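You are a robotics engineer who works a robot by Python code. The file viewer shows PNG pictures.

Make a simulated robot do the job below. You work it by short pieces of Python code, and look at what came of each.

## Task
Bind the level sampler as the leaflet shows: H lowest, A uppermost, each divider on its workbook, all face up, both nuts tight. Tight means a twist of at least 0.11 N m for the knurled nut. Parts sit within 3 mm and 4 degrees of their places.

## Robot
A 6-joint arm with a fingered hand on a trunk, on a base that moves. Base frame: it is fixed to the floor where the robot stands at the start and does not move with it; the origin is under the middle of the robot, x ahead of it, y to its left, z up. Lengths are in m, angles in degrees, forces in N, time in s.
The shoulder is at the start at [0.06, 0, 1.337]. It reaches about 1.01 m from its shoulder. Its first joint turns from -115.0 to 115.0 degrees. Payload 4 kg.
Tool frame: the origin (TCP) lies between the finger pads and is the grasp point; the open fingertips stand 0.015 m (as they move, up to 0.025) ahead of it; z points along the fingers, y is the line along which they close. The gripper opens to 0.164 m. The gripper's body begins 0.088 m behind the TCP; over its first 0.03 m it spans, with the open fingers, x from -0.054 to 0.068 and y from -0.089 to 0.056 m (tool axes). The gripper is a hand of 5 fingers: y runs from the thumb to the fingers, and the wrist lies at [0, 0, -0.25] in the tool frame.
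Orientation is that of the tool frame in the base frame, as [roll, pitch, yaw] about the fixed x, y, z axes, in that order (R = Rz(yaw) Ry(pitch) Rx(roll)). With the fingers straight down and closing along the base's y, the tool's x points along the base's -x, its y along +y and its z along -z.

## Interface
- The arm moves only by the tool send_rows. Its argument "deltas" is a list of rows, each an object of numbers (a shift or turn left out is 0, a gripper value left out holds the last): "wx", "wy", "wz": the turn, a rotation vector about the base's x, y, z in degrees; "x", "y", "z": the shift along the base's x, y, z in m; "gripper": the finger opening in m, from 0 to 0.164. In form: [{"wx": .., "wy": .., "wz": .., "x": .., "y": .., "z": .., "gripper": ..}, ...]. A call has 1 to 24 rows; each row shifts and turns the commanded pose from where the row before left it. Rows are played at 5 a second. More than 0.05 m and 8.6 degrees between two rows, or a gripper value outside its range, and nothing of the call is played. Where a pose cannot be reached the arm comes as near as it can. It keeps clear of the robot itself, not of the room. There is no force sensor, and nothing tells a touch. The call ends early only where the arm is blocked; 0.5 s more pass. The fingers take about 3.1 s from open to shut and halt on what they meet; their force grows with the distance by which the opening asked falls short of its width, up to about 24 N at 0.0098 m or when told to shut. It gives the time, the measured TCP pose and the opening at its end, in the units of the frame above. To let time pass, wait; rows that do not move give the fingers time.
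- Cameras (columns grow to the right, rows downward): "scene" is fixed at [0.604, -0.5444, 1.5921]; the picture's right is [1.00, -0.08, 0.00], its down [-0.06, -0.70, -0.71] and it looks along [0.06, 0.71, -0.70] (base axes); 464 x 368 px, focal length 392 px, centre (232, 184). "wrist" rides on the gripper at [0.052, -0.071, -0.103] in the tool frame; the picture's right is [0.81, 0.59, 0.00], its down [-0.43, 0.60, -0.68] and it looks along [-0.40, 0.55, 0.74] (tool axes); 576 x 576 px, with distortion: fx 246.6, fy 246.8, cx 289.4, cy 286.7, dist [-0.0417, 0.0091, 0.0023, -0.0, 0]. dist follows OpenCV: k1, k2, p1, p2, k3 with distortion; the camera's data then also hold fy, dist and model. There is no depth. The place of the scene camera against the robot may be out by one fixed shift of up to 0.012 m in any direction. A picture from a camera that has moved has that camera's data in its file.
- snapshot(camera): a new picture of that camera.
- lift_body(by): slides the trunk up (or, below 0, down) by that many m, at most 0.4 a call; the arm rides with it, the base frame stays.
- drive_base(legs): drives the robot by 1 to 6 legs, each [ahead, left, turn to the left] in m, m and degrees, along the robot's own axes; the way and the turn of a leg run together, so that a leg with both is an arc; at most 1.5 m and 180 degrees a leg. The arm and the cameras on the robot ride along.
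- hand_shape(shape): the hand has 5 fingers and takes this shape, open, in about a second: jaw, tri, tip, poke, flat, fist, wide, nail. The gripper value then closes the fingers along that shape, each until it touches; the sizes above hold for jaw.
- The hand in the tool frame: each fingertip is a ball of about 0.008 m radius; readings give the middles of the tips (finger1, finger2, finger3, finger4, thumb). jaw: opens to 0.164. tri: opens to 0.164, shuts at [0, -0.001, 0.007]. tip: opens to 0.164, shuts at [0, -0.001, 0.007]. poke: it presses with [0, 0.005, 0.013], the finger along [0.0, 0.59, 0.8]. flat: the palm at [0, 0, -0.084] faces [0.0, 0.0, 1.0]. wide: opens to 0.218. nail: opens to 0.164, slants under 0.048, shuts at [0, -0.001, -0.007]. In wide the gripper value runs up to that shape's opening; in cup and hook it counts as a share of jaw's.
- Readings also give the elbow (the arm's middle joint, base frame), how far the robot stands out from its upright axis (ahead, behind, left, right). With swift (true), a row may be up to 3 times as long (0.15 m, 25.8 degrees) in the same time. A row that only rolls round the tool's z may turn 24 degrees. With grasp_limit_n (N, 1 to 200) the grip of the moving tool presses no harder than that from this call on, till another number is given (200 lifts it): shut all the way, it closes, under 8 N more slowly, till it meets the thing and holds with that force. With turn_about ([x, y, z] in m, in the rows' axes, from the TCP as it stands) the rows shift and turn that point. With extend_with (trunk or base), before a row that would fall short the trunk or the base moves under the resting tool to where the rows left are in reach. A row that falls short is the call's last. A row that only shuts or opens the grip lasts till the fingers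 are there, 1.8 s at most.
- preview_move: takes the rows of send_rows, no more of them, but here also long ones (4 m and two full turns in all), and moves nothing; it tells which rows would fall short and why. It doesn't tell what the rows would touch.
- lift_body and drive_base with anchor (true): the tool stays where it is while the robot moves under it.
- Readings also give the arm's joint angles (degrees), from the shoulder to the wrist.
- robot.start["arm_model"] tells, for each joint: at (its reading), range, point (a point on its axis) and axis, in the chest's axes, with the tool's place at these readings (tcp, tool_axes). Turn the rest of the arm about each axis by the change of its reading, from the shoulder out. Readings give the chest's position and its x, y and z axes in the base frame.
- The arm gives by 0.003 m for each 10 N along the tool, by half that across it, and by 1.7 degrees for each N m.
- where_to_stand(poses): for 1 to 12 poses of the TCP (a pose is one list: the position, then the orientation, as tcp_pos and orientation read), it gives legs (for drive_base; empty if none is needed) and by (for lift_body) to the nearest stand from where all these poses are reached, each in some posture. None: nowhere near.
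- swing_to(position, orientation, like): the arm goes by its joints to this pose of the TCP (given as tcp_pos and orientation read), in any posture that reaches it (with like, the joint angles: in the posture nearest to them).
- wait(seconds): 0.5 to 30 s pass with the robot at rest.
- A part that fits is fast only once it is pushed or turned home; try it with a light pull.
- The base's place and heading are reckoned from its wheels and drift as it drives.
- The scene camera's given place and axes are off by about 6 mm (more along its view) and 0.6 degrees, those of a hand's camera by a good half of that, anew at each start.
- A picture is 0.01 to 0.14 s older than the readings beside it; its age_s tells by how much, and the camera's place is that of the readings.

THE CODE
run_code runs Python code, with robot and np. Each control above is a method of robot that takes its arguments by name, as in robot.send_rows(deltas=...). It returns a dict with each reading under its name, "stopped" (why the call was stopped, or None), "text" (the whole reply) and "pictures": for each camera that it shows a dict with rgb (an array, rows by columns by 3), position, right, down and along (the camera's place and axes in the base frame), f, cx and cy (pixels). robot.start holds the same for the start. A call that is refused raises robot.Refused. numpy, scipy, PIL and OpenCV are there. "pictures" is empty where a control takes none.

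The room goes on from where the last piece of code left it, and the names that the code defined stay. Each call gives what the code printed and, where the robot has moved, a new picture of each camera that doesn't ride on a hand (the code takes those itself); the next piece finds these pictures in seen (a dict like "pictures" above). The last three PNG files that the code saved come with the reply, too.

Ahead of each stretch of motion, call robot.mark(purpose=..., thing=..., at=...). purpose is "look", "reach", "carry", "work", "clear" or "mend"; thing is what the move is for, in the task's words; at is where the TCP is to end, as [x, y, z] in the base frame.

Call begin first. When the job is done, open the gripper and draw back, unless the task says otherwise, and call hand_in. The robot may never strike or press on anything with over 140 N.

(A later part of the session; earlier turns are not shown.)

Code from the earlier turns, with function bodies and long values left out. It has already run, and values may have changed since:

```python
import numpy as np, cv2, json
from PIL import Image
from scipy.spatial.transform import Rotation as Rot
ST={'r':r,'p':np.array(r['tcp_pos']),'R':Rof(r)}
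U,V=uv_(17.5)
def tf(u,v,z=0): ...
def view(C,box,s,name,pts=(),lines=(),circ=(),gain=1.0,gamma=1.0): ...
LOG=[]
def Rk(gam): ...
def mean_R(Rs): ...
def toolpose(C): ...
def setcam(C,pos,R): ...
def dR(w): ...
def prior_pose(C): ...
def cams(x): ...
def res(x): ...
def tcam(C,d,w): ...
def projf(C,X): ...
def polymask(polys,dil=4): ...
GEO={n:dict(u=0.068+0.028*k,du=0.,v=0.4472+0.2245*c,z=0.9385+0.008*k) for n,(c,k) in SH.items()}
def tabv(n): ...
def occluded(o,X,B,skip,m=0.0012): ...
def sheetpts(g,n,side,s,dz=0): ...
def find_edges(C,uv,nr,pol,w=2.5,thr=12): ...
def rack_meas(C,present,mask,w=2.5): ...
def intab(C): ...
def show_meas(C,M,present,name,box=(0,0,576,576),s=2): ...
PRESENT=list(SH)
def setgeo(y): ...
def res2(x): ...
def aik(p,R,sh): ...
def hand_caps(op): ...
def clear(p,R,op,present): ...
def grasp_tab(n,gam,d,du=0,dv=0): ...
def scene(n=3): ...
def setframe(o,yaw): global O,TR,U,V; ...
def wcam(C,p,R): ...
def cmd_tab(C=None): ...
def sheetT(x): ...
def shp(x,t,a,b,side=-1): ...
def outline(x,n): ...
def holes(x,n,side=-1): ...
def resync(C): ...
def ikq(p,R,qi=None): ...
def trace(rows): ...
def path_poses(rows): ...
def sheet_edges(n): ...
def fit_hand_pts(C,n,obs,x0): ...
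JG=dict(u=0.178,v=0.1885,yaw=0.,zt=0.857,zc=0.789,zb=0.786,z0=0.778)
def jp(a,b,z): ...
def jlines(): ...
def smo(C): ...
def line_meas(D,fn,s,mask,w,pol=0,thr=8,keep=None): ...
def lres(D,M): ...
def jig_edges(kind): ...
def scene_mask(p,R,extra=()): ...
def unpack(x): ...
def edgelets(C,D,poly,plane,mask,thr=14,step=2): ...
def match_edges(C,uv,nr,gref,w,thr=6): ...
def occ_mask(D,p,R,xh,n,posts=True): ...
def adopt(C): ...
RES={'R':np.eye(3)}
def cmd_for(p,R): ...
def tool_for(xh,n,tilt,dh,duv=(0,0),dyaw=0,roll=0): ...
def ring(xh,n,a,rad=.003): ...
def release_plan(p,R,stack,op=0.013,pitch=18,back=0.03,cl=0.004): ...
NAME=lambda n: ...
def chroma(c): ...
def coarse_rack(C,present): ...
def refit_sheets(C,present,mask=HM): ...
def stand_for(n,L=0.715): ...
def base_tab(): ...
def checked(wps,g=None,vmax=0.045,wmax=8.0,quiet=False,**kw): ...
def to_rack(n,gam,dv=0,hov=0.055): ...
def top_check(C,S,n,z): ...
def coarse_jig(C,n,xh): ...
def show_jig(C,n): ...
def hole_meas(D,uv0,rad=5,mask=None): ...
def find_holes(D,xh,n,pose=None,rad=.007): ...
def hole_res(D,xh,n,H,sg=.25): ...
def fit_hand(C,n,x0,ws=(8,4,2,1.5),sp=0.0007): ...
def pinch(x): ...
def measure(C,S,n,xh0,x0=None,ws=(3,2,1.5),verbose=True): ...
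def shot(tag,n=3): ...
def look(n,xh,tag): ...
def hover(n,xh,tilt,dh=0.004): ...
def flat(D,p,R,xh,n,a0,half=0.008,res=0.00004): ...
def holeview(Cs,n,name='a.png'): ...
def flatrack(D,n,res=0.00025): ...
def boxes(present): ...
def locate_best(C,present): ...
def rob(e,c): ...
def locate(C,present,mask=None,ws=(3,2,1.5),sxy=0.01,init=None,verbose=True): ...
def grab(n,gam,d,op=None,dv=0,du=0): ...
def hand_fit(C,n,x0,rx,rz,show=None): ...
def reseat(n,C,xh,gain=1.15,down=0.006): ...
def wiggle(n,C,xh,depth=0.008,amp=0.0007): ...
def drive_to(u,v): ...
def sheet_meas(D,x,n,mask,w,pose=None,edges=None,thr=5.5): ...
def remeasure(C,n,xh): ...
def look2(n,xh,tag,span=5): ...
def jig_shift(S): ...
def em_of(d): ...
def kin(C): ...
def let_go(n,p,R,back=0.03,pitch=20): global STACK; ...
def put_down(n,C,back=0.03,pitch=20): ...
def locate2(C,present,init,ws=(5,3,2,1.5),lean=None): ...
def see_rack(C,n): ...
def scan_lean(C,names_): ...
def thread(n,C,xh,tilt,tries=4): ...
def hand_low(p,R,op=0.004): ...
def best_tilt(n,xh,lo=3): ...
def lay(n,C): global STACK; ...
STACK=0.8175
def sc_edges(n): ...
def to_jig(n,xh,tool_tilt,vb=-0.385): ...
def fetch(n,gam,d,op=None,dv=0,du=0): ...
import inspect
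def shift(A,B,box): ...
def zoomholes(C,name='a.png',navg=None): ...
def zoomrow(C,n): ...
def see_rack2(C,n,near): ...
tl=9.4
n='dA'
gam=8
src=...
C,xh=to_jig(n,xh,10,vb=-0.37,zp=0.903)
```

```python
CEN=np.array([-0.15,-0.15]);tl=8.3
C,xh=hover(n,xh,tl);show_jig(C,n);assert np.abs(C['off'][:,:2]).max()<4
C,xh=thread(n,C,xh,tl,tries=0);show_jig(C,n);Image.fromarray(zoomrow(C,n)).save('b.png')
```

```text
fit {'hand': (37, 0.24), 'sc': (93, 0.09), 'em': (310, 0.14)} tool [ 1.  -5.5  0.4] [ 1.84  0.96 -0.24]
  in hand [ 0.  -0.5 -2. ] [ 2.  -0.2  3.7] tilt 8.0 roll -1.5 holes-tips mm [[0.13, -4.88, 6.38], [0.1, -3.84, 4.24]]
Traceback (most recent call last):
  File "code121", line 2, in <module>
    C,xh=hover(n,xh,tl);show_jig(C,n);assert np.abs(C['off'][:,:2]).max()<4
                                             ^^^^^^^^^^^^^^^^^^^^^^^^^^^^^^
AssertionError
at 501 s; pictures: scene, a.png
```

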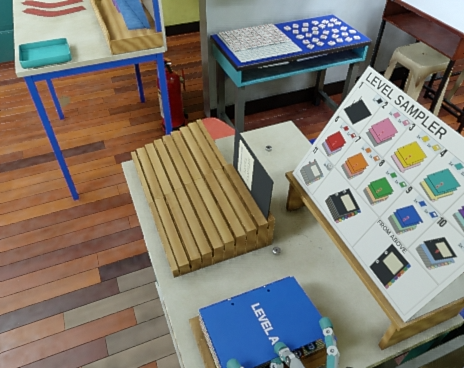

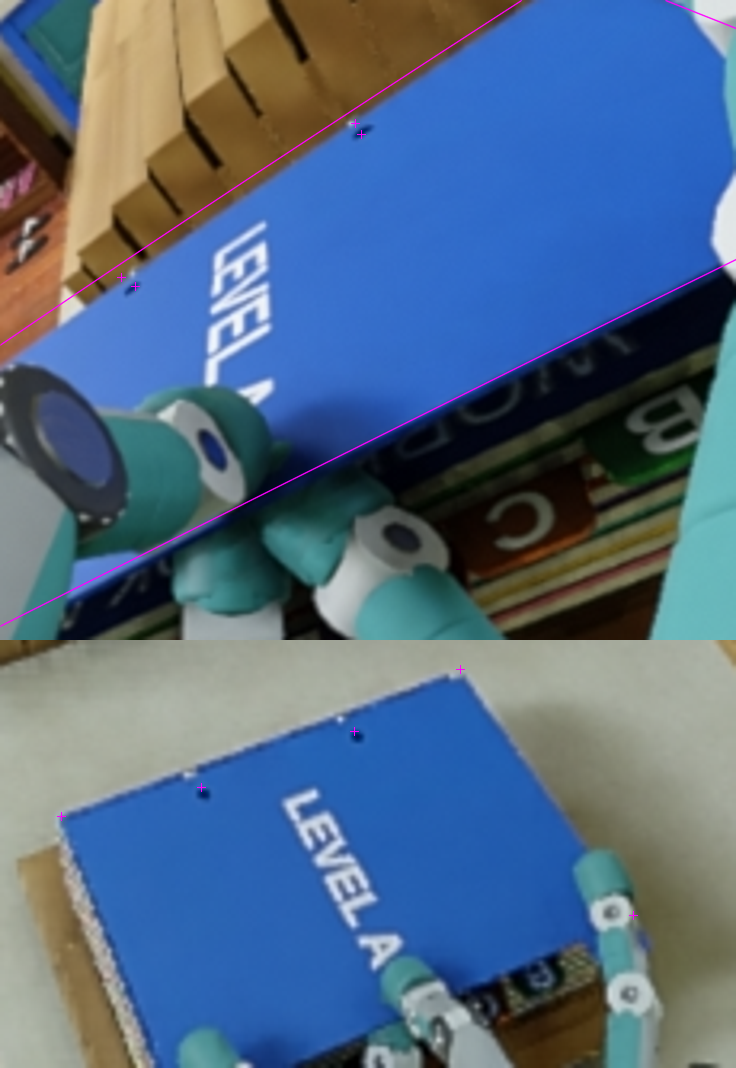

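```python
print(ST['r']['text'][:600])
xk=LOG[-2]['xs']
xh=hand_fit(C,n,xk,rx=np.arange(-6,6,1.),rz=np.arange(-3,6.1,1.5),show='b.png')
p,R,xh=measure(C,C['S'],n,xh,np.r_[0,0,0,-Rot.from_matrix(RES['R']).as_rotvec()]);show_jig(C,n)
print(np.array(ST['r']['tcp_pos'])-ST['p'],np.array(LOG[-2]['r']['tcp_pos'])-LOG[-2]['cmd'][0])
A=LOG[-1]['S']['rgb'].astype(np.float32);B=[l for l in LOG if l['tag']=='laid wA'][-1]['S']['rgb'].astype(np.float32)
print(shift(B,A,(183,312,199,345)),shift(B,A,(165,235,200,280)))
```

```text
time_s: 500.8
tcp_pos: [0.7242, -0.2541, 0.8779]
orientation: [-99.9, -2.3, 20.7]
opening: 0.0
shape: tri
fingertips: [[0.0888, -0.0293, 0.005], [0.0053, 0.0045, 0.0055], [-0.0059, 0.0042, 0.007], [-0.0887, -0.0289, 0.0046], [0.0001, -0.0068, 0.006]]
joint angles: [-39.9, 91.6, 0.0, 67.8, 106.5, 73.4, 17.7]
elbow: [0.6739, -0.6045, 1.2863]
joints allow a turn about the tool's z of: [150.0, -190.0]
trunk travel left (down, up): [-0.865, 0.125]
robot x, y, heading: [0.3539, -0.8391, 1.4]
stands out: [0.529, 0.31, 0.622, 0.308]
chest position: [0.3521, -0.836, 1.3366]
chest axes: [[0.9997, 0.0253
in hand mm [-0.7 -0.3 -2.9] deg [0.62 0.38 2.25] pinch -0.9 {'fore': 23, 'spine': 63, 'top': 12} med 0.08 holes off [(np.float64(0.4), np.float64(-0.8)), (np.float64(-0.0), np.float64(-0.2))]
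 fit {'hand': (104, 0.16), 'sc': (93, 0.13), 'em': (313, 0.14)} tool [-0.  -0.1  0. ] [1.91 0.94 0.02]
  in hand [-1.2  2.2  1.4] [1.1 0.9 2.1] tilt 8.7 roll 0.2 holes-tips mm [[1.54, -1.72, 0.23], [1.53, -1.89, 0.56]]
[ 0.0012 -0.0047  0.0006] [-0.0006 -0.0004  0.0015]
(array([ 0.7 , -0.12], dtype=float32), 0.977) (array([-0.13,  0.41], dtype=float32), 0.469)
at 501 s; pictures: b.png, a.png
```

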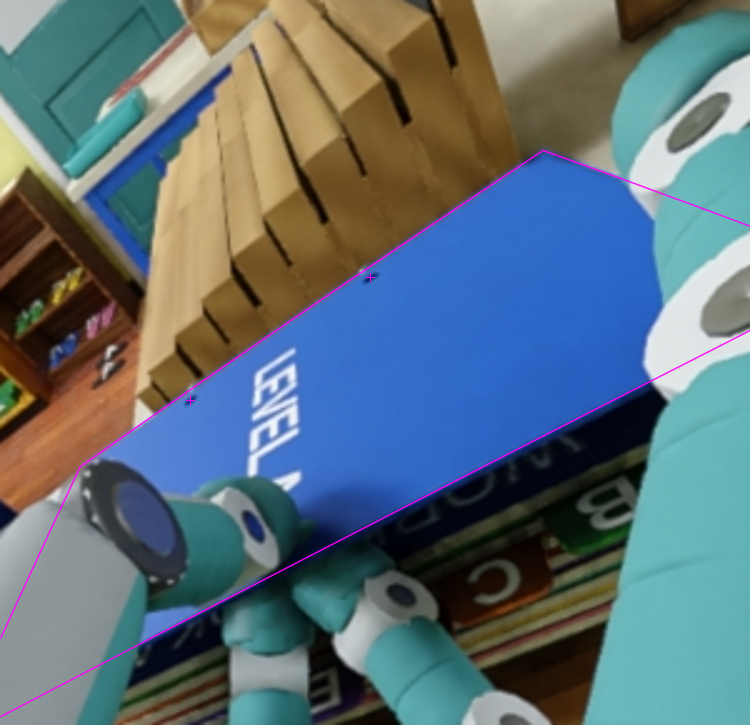

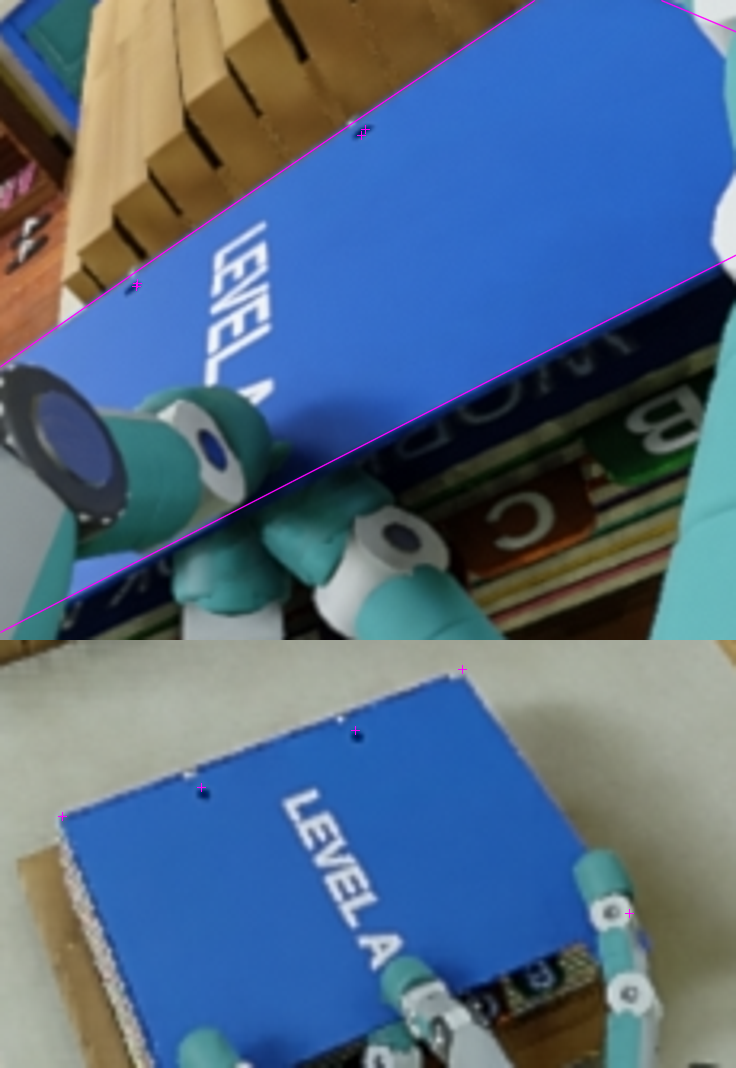

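```python
Sa=[l for l in LOG if l['tag']=='laid wA'][-1]['S'];Sb=LOG[-2]['S'];Sc=C['S']
ims=[view(s,(180,262,350,368),4.2,None,pts=[jp([-.04,.04],0,JG['zt'])]) for s in (Sa,Sb,Sc)]
d=np.clip(128+2*(Sc['rgb'].astype(float)-Sb['rgb']),0,255);D_=dict(Sc);D_['rgb']=d;ims.append(view(D_,(180,262,350,368),4.2,None))
Image.fromarray(np.vstack([np.hstack(ims[:2]),np.hstack(ims[2:])])).save('a.png')
Image.fromarray(view(wcam(C,*C['pose']),(230,120,350,220),9,None,pts=[jp([-.04,.04],0,JG['zt'])])).save('b.png')
```

```text
at 501 s; pictures: a.png, b.png
```

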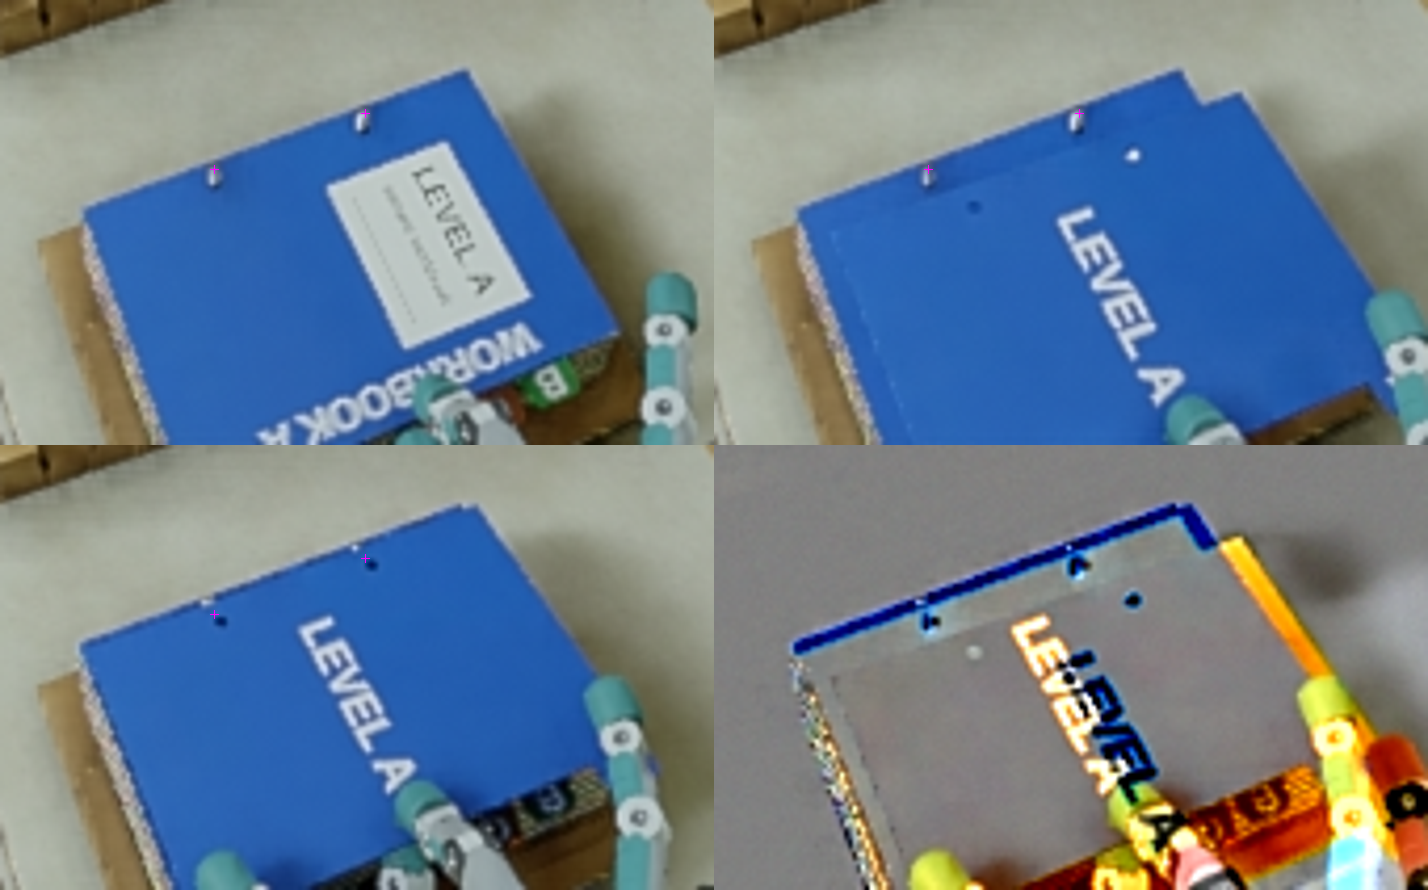

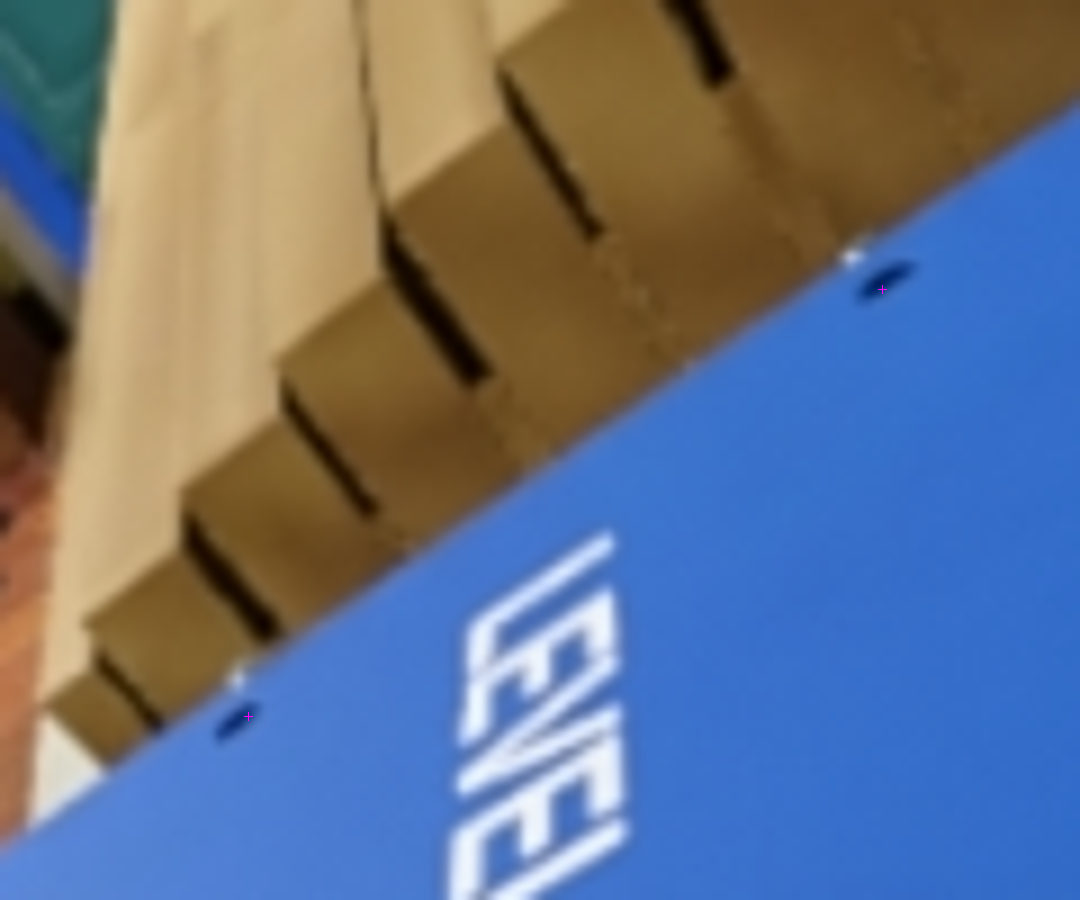

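```python
adopt(LOG[-2]);xh=hand_fit(C,n,xk,rx=np.arange(-6,6,1.),rz=np.arange(-3,6.1,1.5))
robot.mark(purpose='mend',thing=NAME(n),at=(ST['p']-0.024*V).tolist())
checked([(ST['p']-0.024*V,None)],vmax=0.006,quiet=True)
C=shot('back '+n);C['S']=scene();print(np.array(ST['r']['tcp_pos'])-ST['p'])
xh=hand_fit(C,n,xh,rx=np.arange(-6,6,1.),rz=np.arange(-3,6.1,1.5))
p,R,xh=measure(C,C['S'],n,xh,np.r_[0,0,0,-Rot.from_matrix(RES['R']).as_rotvec()]);show_jig(C,n)
Sc=C['S'];ims=[view(s,(180,262,350,368),4.2,None,pts=[jp([-.04,.04],0,JG['zt'])]) for s in (Sa,Sc)]
d=np.clip(128+2*(Sc['rgb'].astype(float)-Sa['rgb']),0,255);D_=dict(Sc);D_['rgb']=d;ims.append(view(D_,(180,262,350,368),4.2,None))
Image.fromarray(np.vstack(ims)).save('b.png')
```

```text
in hand mm [-0.7 -0.3 -2.9] deg [0.62 0.38 2.25] pinch -0.9 {'fore': 23, 'spine': 63, 'top': 12} med 0.08 holes off [(np.float64(0.4), np.float64(-0.8)), (np.float64(-0.0), np.float64(-0.2))]
[-0.0008 -0.0001 -0.0004]
in hand mm [-1.2 -0.5 -2.4] deg [-0.44  1.25  2.1 ] pinch -0.8 {'fore': 24, 'spine': 61, 'top': 11} med 0.14 holes off [(np.float64(0.5), np.float64(-0.9)), (np.float64(-0.1), np.float64(-0.9))]
 fit {'hand': (97, 0.17), 'sc': (76, 0.1), 'em': (344, 0.13)} tool [ 0.  -0.9 -0.5] [ 1.94  0.89 -0.18]
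  in hand [-1.3 -1.  -3.1] [-0.5  1.2  2.1] tilt 10.4 roll 0.3 holes-tips mm [[0.97, -25.46, -0.73], [0.97, -25.94, -0.32]]
at 503 s; pictures: scene, a.png, b.png
```

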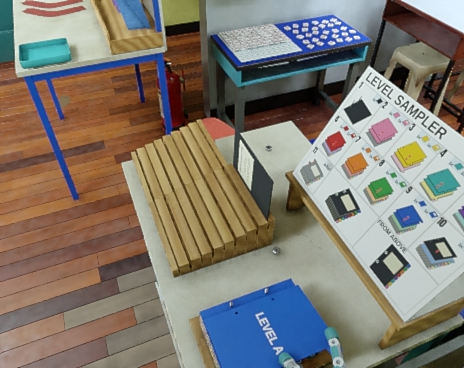

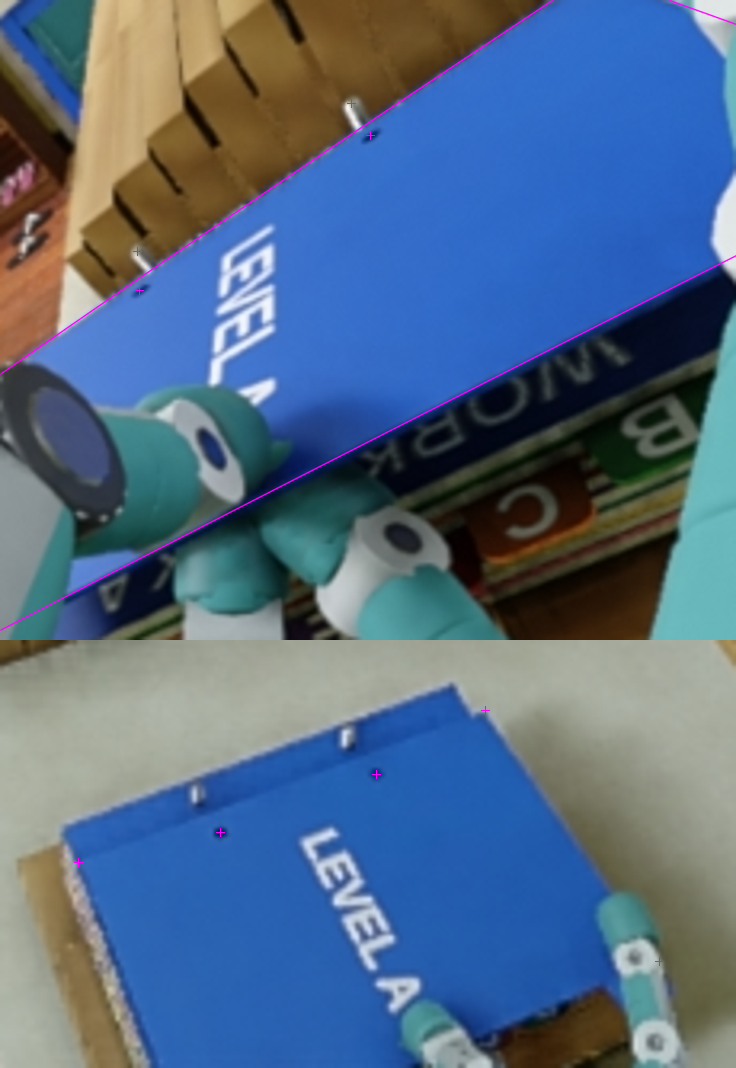

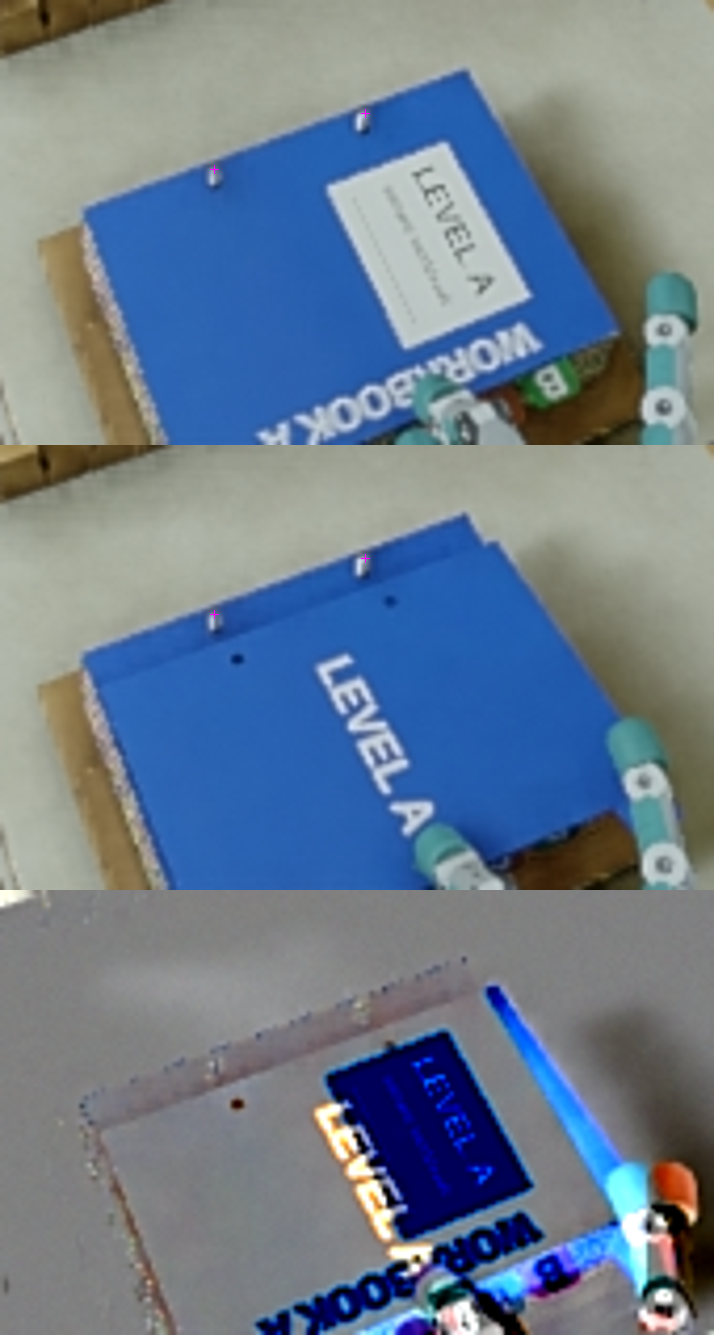

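```python
adopt(C)
robot.mark(purpose='carry',thing=NAME(n),at=tf(0.177,0.057,0.88).tolist())
checked([cmd_for(*tool_for(xh,n,8.3,0.012,(0,-0.023))),cmd_for(*tool_for(xh,n,8.3,0.011,(0,-0.008))),cmd_for(*tool_for(xh,n,8.3,0.006))],vmax=0.007,wmax=2,quiet=True)
C,xh=look2(n,xh,'hover '+n,span=4);show_jig(C,n);print(np.array(ST['r']['tcp_pos'])-ST['p'])
```

```text
fit {'hand': (100, 0.11), 'sc': (95, 0.07), 'em': (282, 0.14)} tool [0.4 0.2 0.1] [1.68 1.03 0.25]
  in hand [-1.3 -0.9 -3. ] [-0.5  1.2  1.8] tilt 8.5 roll 0.2 holes-tips mm [[-0.03, 0.16, 5.97], [-0.03, 0.46, 6.22]]
[-0.0018 -0.0002  0.0008]
at 504 s; pictures: scene, a.png
```

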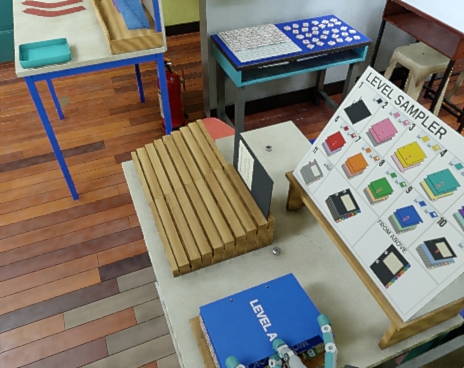

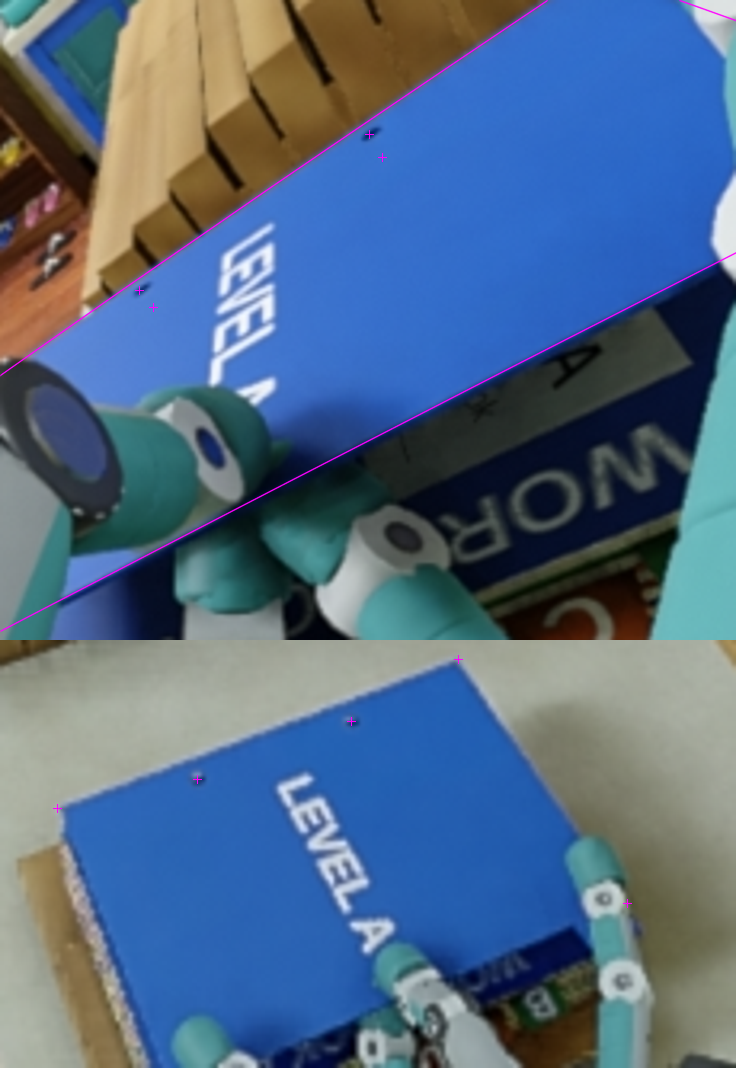

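```python
CEN=np.array([-0.15,-0.1]);C,xh=thread(n,C,xh,8.5,tries=0);show_jig(C,n);Image.fromarray(zoomrow(C,n)).save('b.png')
```

```text
fit {'hand': (101, 0.08), 'sc': (95, 0.07), 'em': (286, 0.14)} tool [0.4 0.3 0.2] [1.68 0.8  0.22]
  in hand [-1.3 -1.  -3. ] [-0.5  1.3  1.5] tilt 8.5 roll 0.5 holes-tips mm [[0.01, 0.12, 2.81], [0.01, 0.38, 3.56]]
 fit {'hand': (96, 0.07), 'sc': (95, 0.07), 'em': (275, 0.15)} tool [-0.4 -0.2  0.3] [1.65 0.79 0.01]
  in hand [-1.4 -1.2 -3. ] [-0.9  1.3  1.3] tilt 8.9 roll 0.8 holes-tips mm [[-0.57, -0.44, -5.01], [-0.57, -0.14, -3.95]]
threaded True
at 507 s; pictures: scene, a.png, b.png
```

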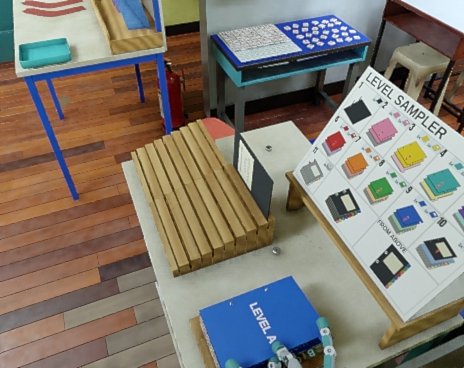

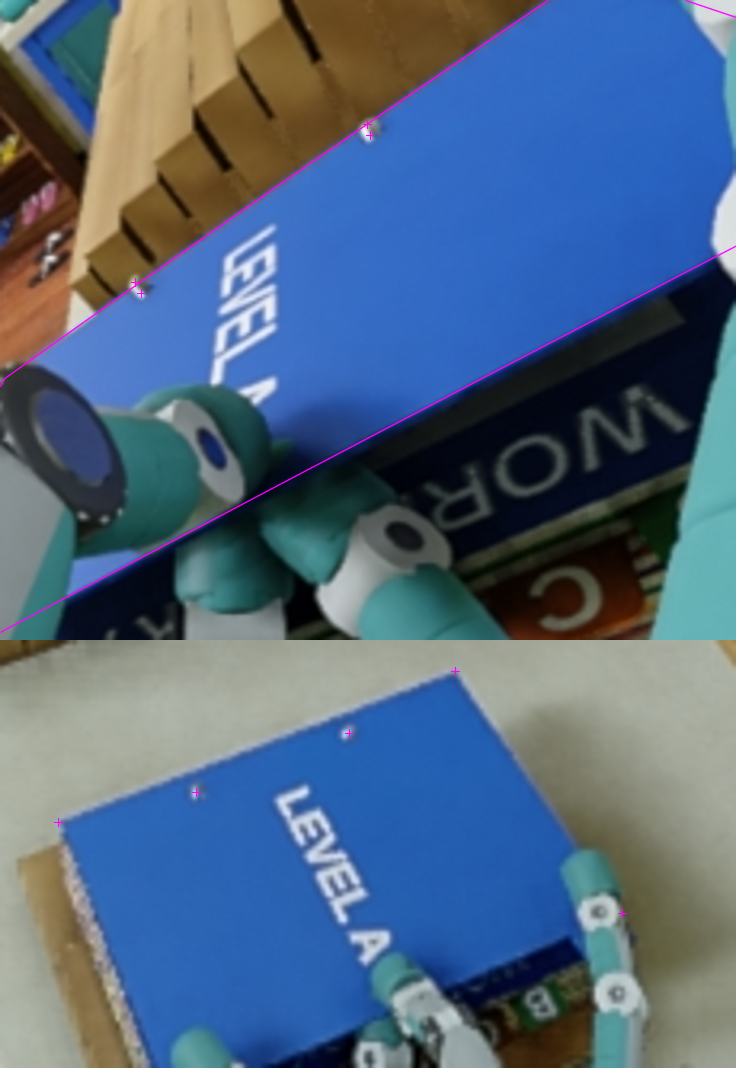

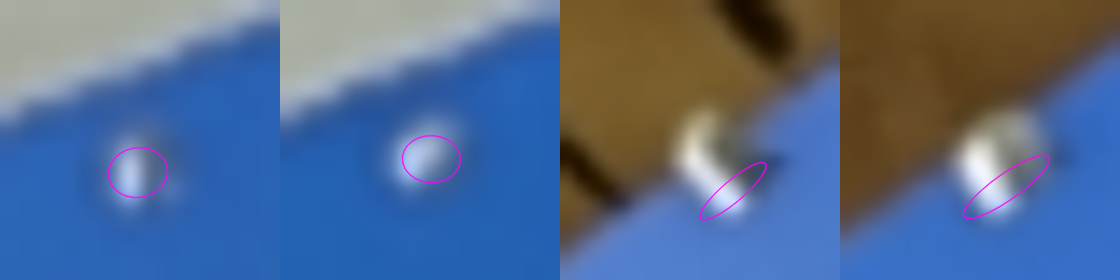

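```python
C=lay('dA',C);print(STACK)
n='cv';gam=8
print({g:clear(*grasp_tab(n,g,0.008,0,0),0.012,PRESENT) for g in (6,9)},stand_for(n),GEO[n])
C=to_rack(n,gam);see_rack2(C,n,['cv'])
```

```text
top dA corner z [0.8467 0.8465 0.8465 0.8467] expected 0.8452 holes off mm [[0.4, -0.6], [0.4, -0.5]] med 0.08
0.8455930006637511
{6: {'th-cv': 3.7, 'f2-cv': 3.5, 'f3-cv': 3.5}, 9: {'th-cv': 3.6, 'f2-cv': 3.4, 'f3-cv': 3.4}} 0.11300000000000036 {'u': np.float64(0.29660658690979325), 'du': 0.0001, 'v': 0.447, 'z': np.float64(0.999835231736564)}
drove [-0.161  0.471  0.   ] base [-0.3752  0.1158] t 518.1
scores [38, 38, 38, 38, 38, 38] mm [ 3.5 -3.7  0. ] deg [-0.   -0.02 -1.  ] (28, 9, 0.12)
[-0.3774  0.1237  0.    ] 19.700468933784595
at 518 s; pictures: scene, c.png, a.png
```

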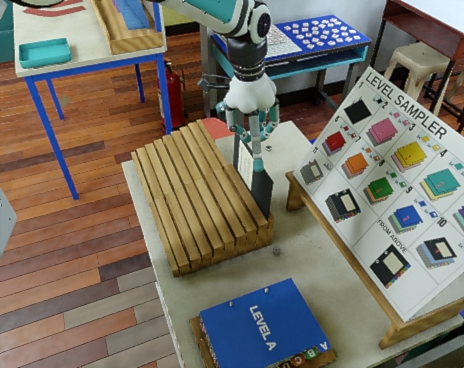

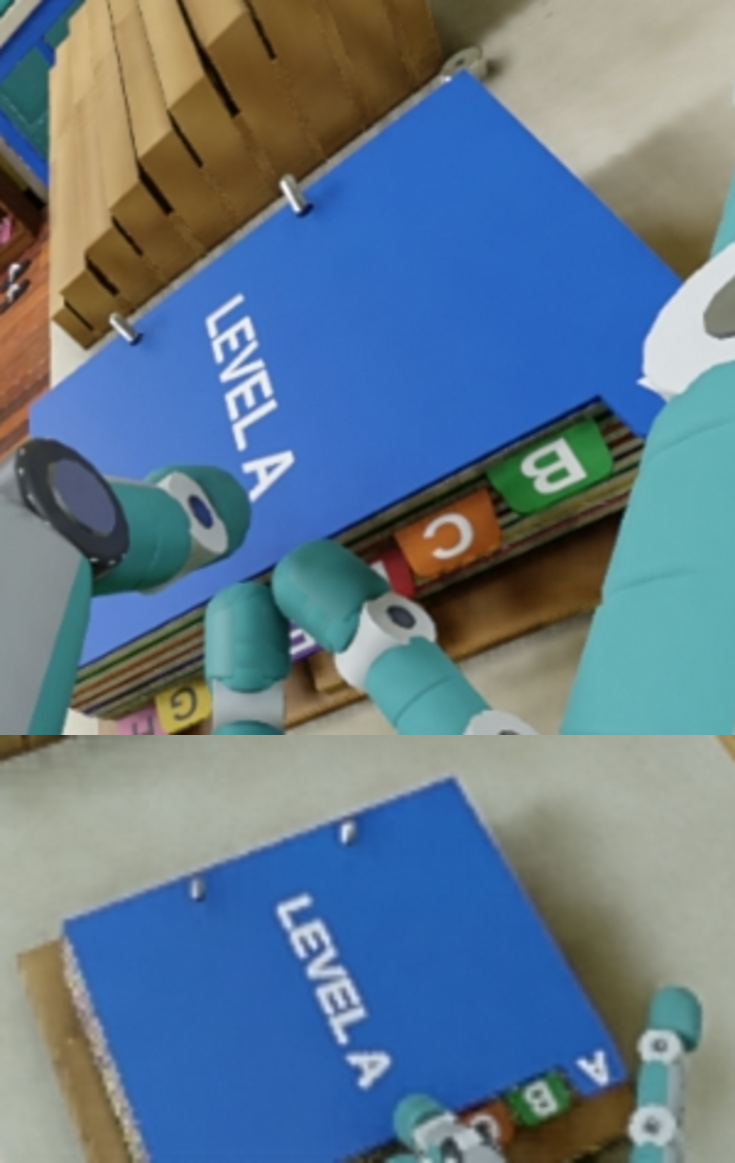

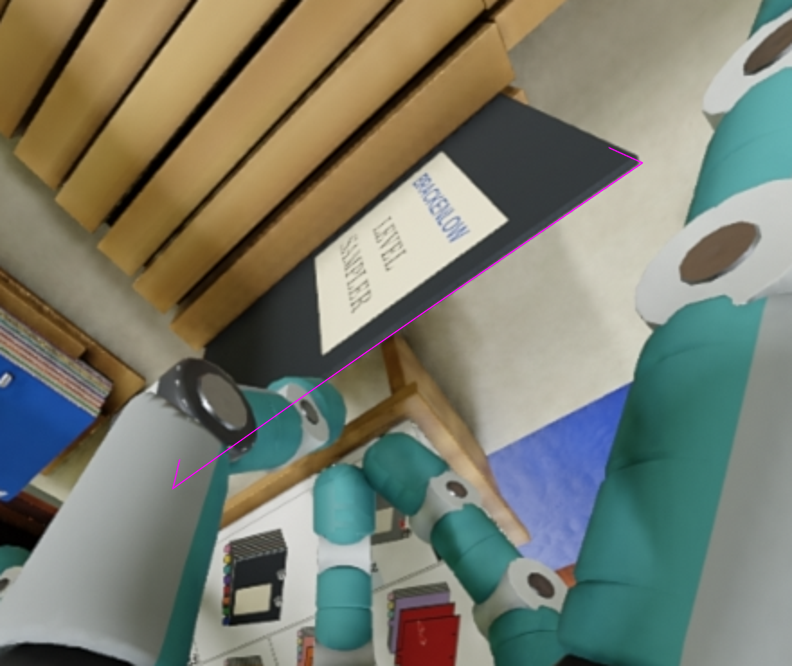

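```python
C,xh=grab(n,8,0.008);C_lift=C;x_lift=xh.copy()
```

```text
clearance {}
grip 0.0013 [[0.0065, 0.0033, 0.0085], [-0.0058, 0.0052, 0.0083], [0.0, -0.0096, 0.0057]]
in hand mm [-2.   1.4 -4.2] deg [ 8.71  1.08 -0.69] pinch -0.6 {'fore': 34, 'spine': 69, 'top': 15, 'bot': 3} med 0.05 holes off [(np.float64(-0.0), np.float64(0.1))]
at 523 s; pictures: scene, b.png
```

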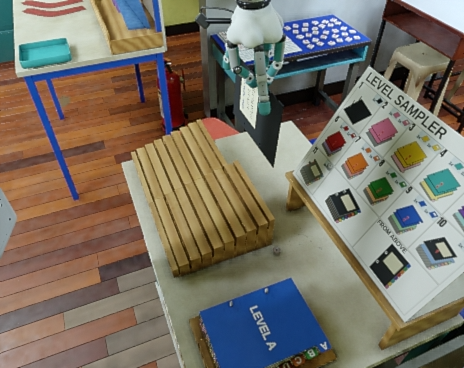

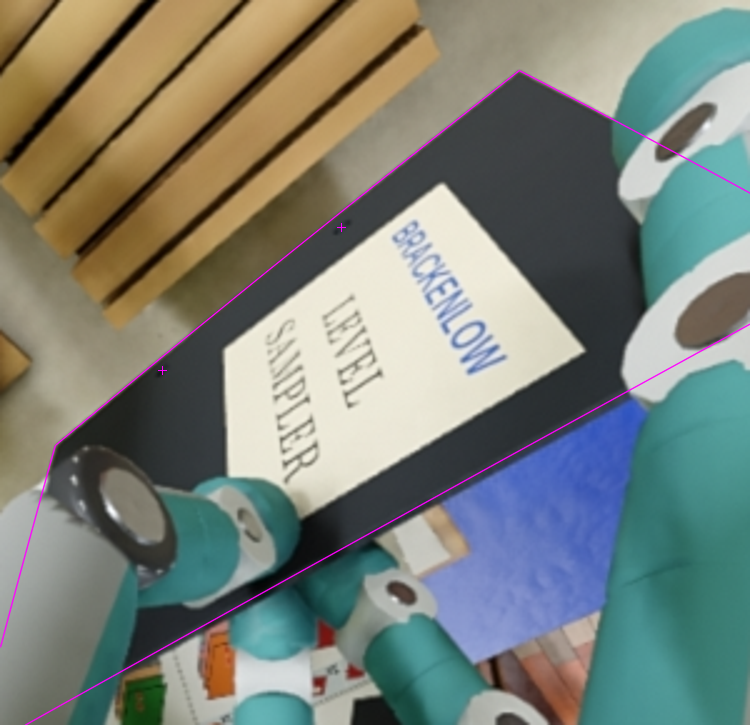

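```python
C,xh=to_jig(n,xh,10,vb=-0.375,zp=0.908);print(best_tilt(n,xh))
for tl in (7,8,9,10,11):
    print(tl,{k:round(float(v)*1e3,1) for k,v in hand_low(*tool_for(xh,n,tl,-0.005)).items() if k in('stack','dA','dC','dB')},np.round(ikq(*cmd_for(*tool_for(xh,n,tl,0.004)))[0],1))
```

```text
drove [ 0.16  -0.472  0.   ] base [-0.3761 -0.3785] t 526.8
least room on the way 0.051 0
in hand mm [-2.5 -2.5 -3.8] deg [-5.6   0.13 -2.29] pinch 0.3 {'fore': 22, 'spine': 58, 'top': 13} med 0.06 holes off [(np.float64(0.1), np.float64(-0.2)), (np.float64(-0.1), np.float64(-0.5))]
coarse jig 3682 0.0 0.003 1.0
 fit {'hand': (97, 0.1), 'sc': (96, 0.07), 'em': (340, 0.13)} tool [ 1.6  0.7 -0.6] [1.42 0.94 1.04]
  in hand [-3.  -2.8 -4.4] [-5.7  0.3 -2.3] tilt 14.2 roll 1.4 holes-tips mm [[-1.02, -45.36, 17.72], [-1.06, -43.55, 19.67]]
11.5
7 {'stack': -3.4, 'dC': 2.0, 'dB': 21.6, 'dA': 45.9} [-40.   98.7   0.   59.  110.6  78.9  22.2]
8 {'stack': -1.3, 'dC': 4.2, 'dB': 21.8, 'dA': 46.1} [-40.1  97.5   0.   60.6 110.3  78.1  22. ]
9 {'stack': 0.8, 'dC': 6.5, 'dB': 22.1, 'dA': 46.2} [-40.1  96.2   0.   62.  110.1  77.2  21.9]
10 {'stack': 3.0, 'dC': 8.9, 'dB': 22.7, 'dA': 46.2} [-40.2  95.    0.   63.4 109.9  76.3  21.7]
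11 {'stack': 5.1, 'dC': 11.3, 'dB': 23.5, 'dA': 46.3} [-40.3  93.8   0.   64.8 109.6  75.4  21.6]
at 531 s; pictures: scene, a.png
```

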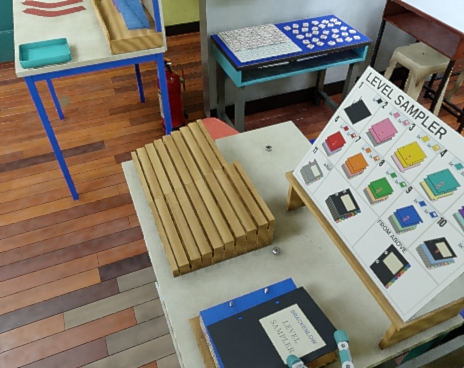

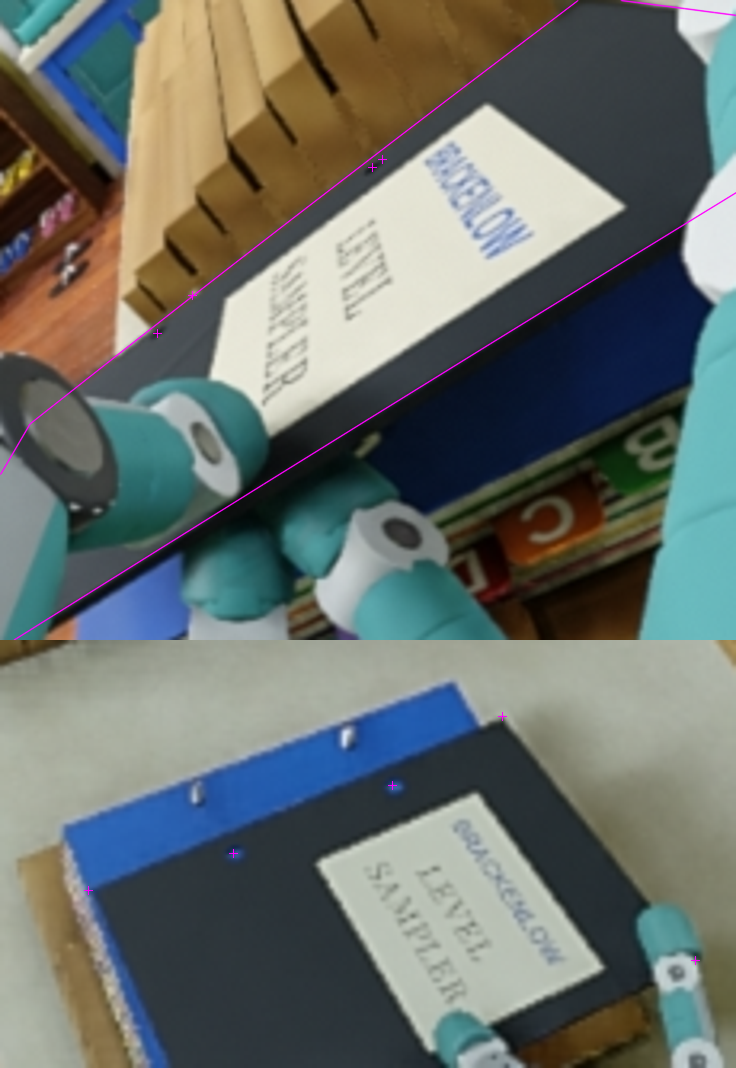

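```python
tl=10
checked([cmd_for(*tool_for(xh,n,tl,0.015,(0,-0.024))),cmd_for(*tool_for(xh,n,tl,0.013,(0,-0.008))),cmd_for(*tool_for(xh,n,tl,0.0065))],vmax=0.009,wmax=2,quiet=True)
C,xh=look2(n,xh,'hover '+n,span=4);show_jig(C,n);print(np.array(ST['r']['tcp_pos'])-ST['p']);holeview([LOG[-2],C],n,'b.png')
```

```text
fit {'hand': (96, 0.12), 'sc': (96, 0.07), 'em': (265, 0.13)} tool [ 0.6 -0.6 -1.4] [ 1.93  0.96 -0.14]
  in hand [-2.1 -2.8 -4.7] [-5.5 -0.2 -2.3] tilt 9.3 roll -0.1 holes-tips mm [[0.65, -0.82, 7.24], [0.65, -0.31, 7.17]]
[-0.0014  0.0004 -0.0007]
at 533 s; pictures: scene, a.png, b.png
```

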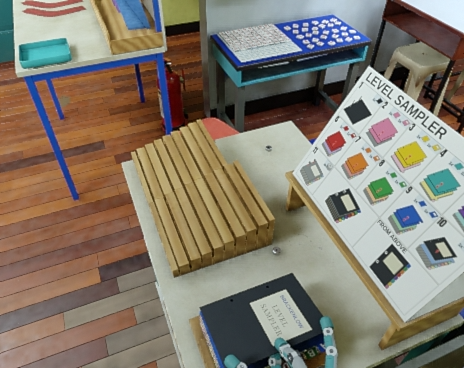

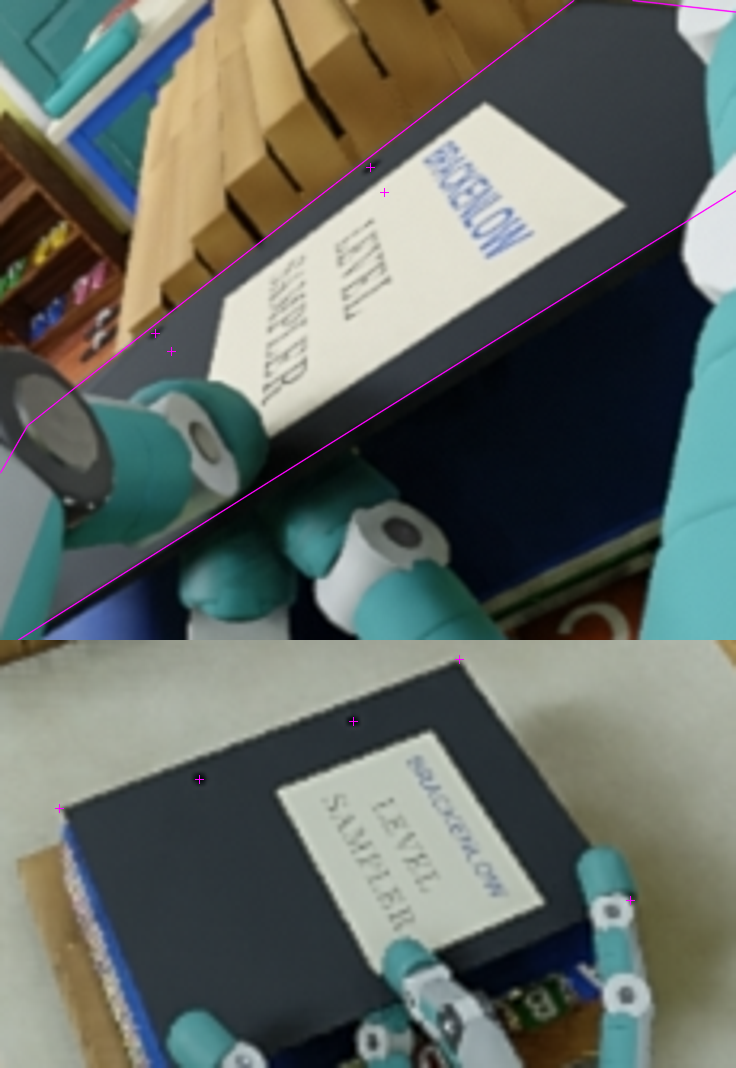

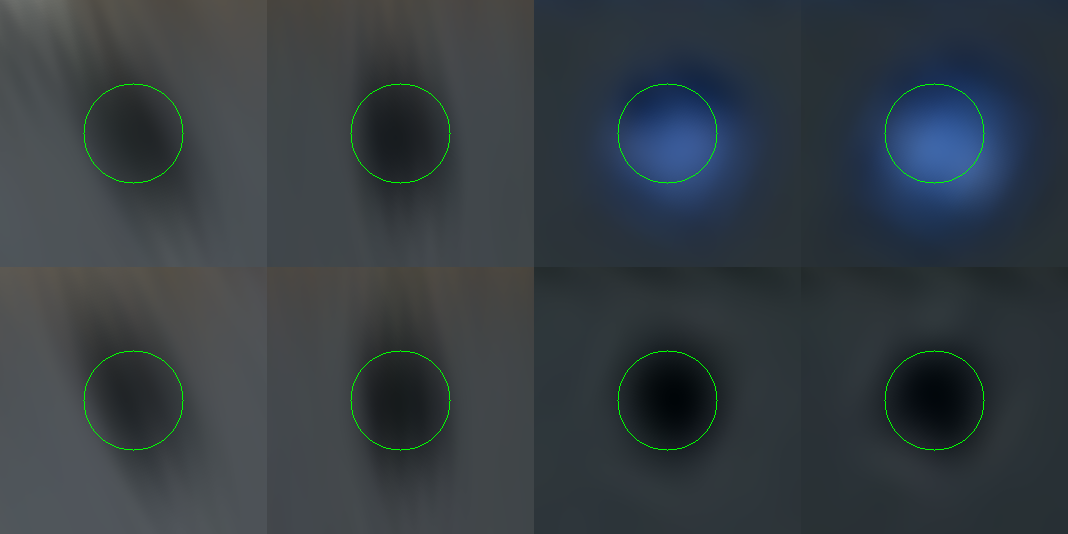

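```python
CEN=np.array([-0.15,0.0]);C,xh=thread(n,C,xh,10,tries=0);show_jig(C,n);Image.fromarray(zoomrow(C,n)).save('b.png')
```

```text
fit {'hand': (93, 0.07), 'sc': (96, 0.08), 'em': (282, 0.15)} tool [-0.   0.2  0.9] [ 1.71  0.79 -0.2 ]
  in hand [-2.4 -2.9 -4.7] [-5.7 -0.2 -2.2] tilt 10.4 roll 0.1 holes-tips mm [[0.25, 0.22, 3.03], [0.25, -0.13, 3.12]]
 fit {'hand': (92, 0.09), 'sc': (96, 0.08), 'em': (297, 0.16)} tool [-0.5 -0.6 -0.1] [1.89 0.74 0.06]
  in hand [-2.6 -2.9 -5. ] [-5.  -0.3 -2. ] tilt 9.5 roll -0.1 holes-tips mm [[-1.0, -0.45, -1.96], [-1.0, -0.65, -2.05]]
threaded True
at 535 s; pictures: scene, a.png, b.png
```

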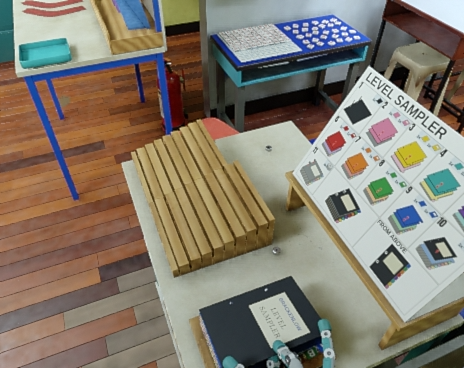

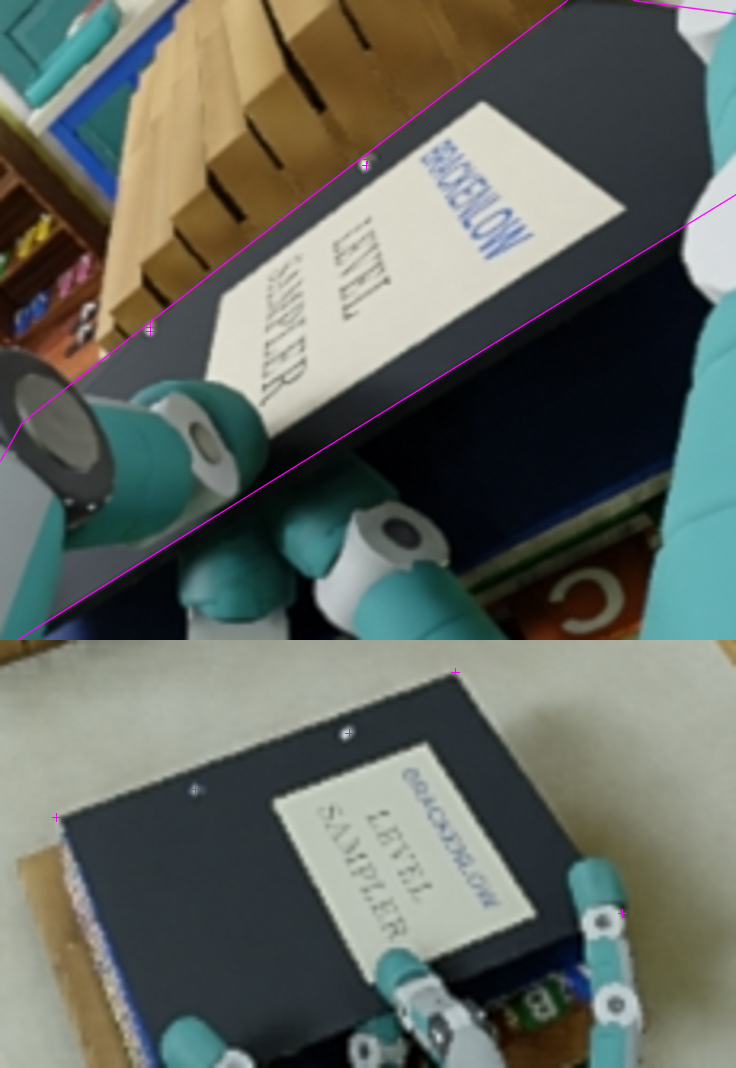

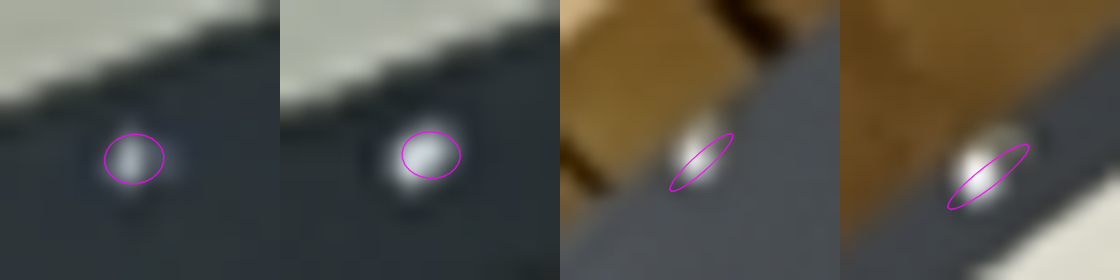

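```python
C=lay('cv',C);print(STACK,C['z'])
```

```text
top cv corner z [0.8496 0.8502 0.8504 0.8498] expected 0.8476 holes off mm [[-1.5, -1.0], [-1.5, -1.0]] med 0.24
0.8483952114609782 0.8499985276568187
at 539 s; pictures: scene, c.png
```

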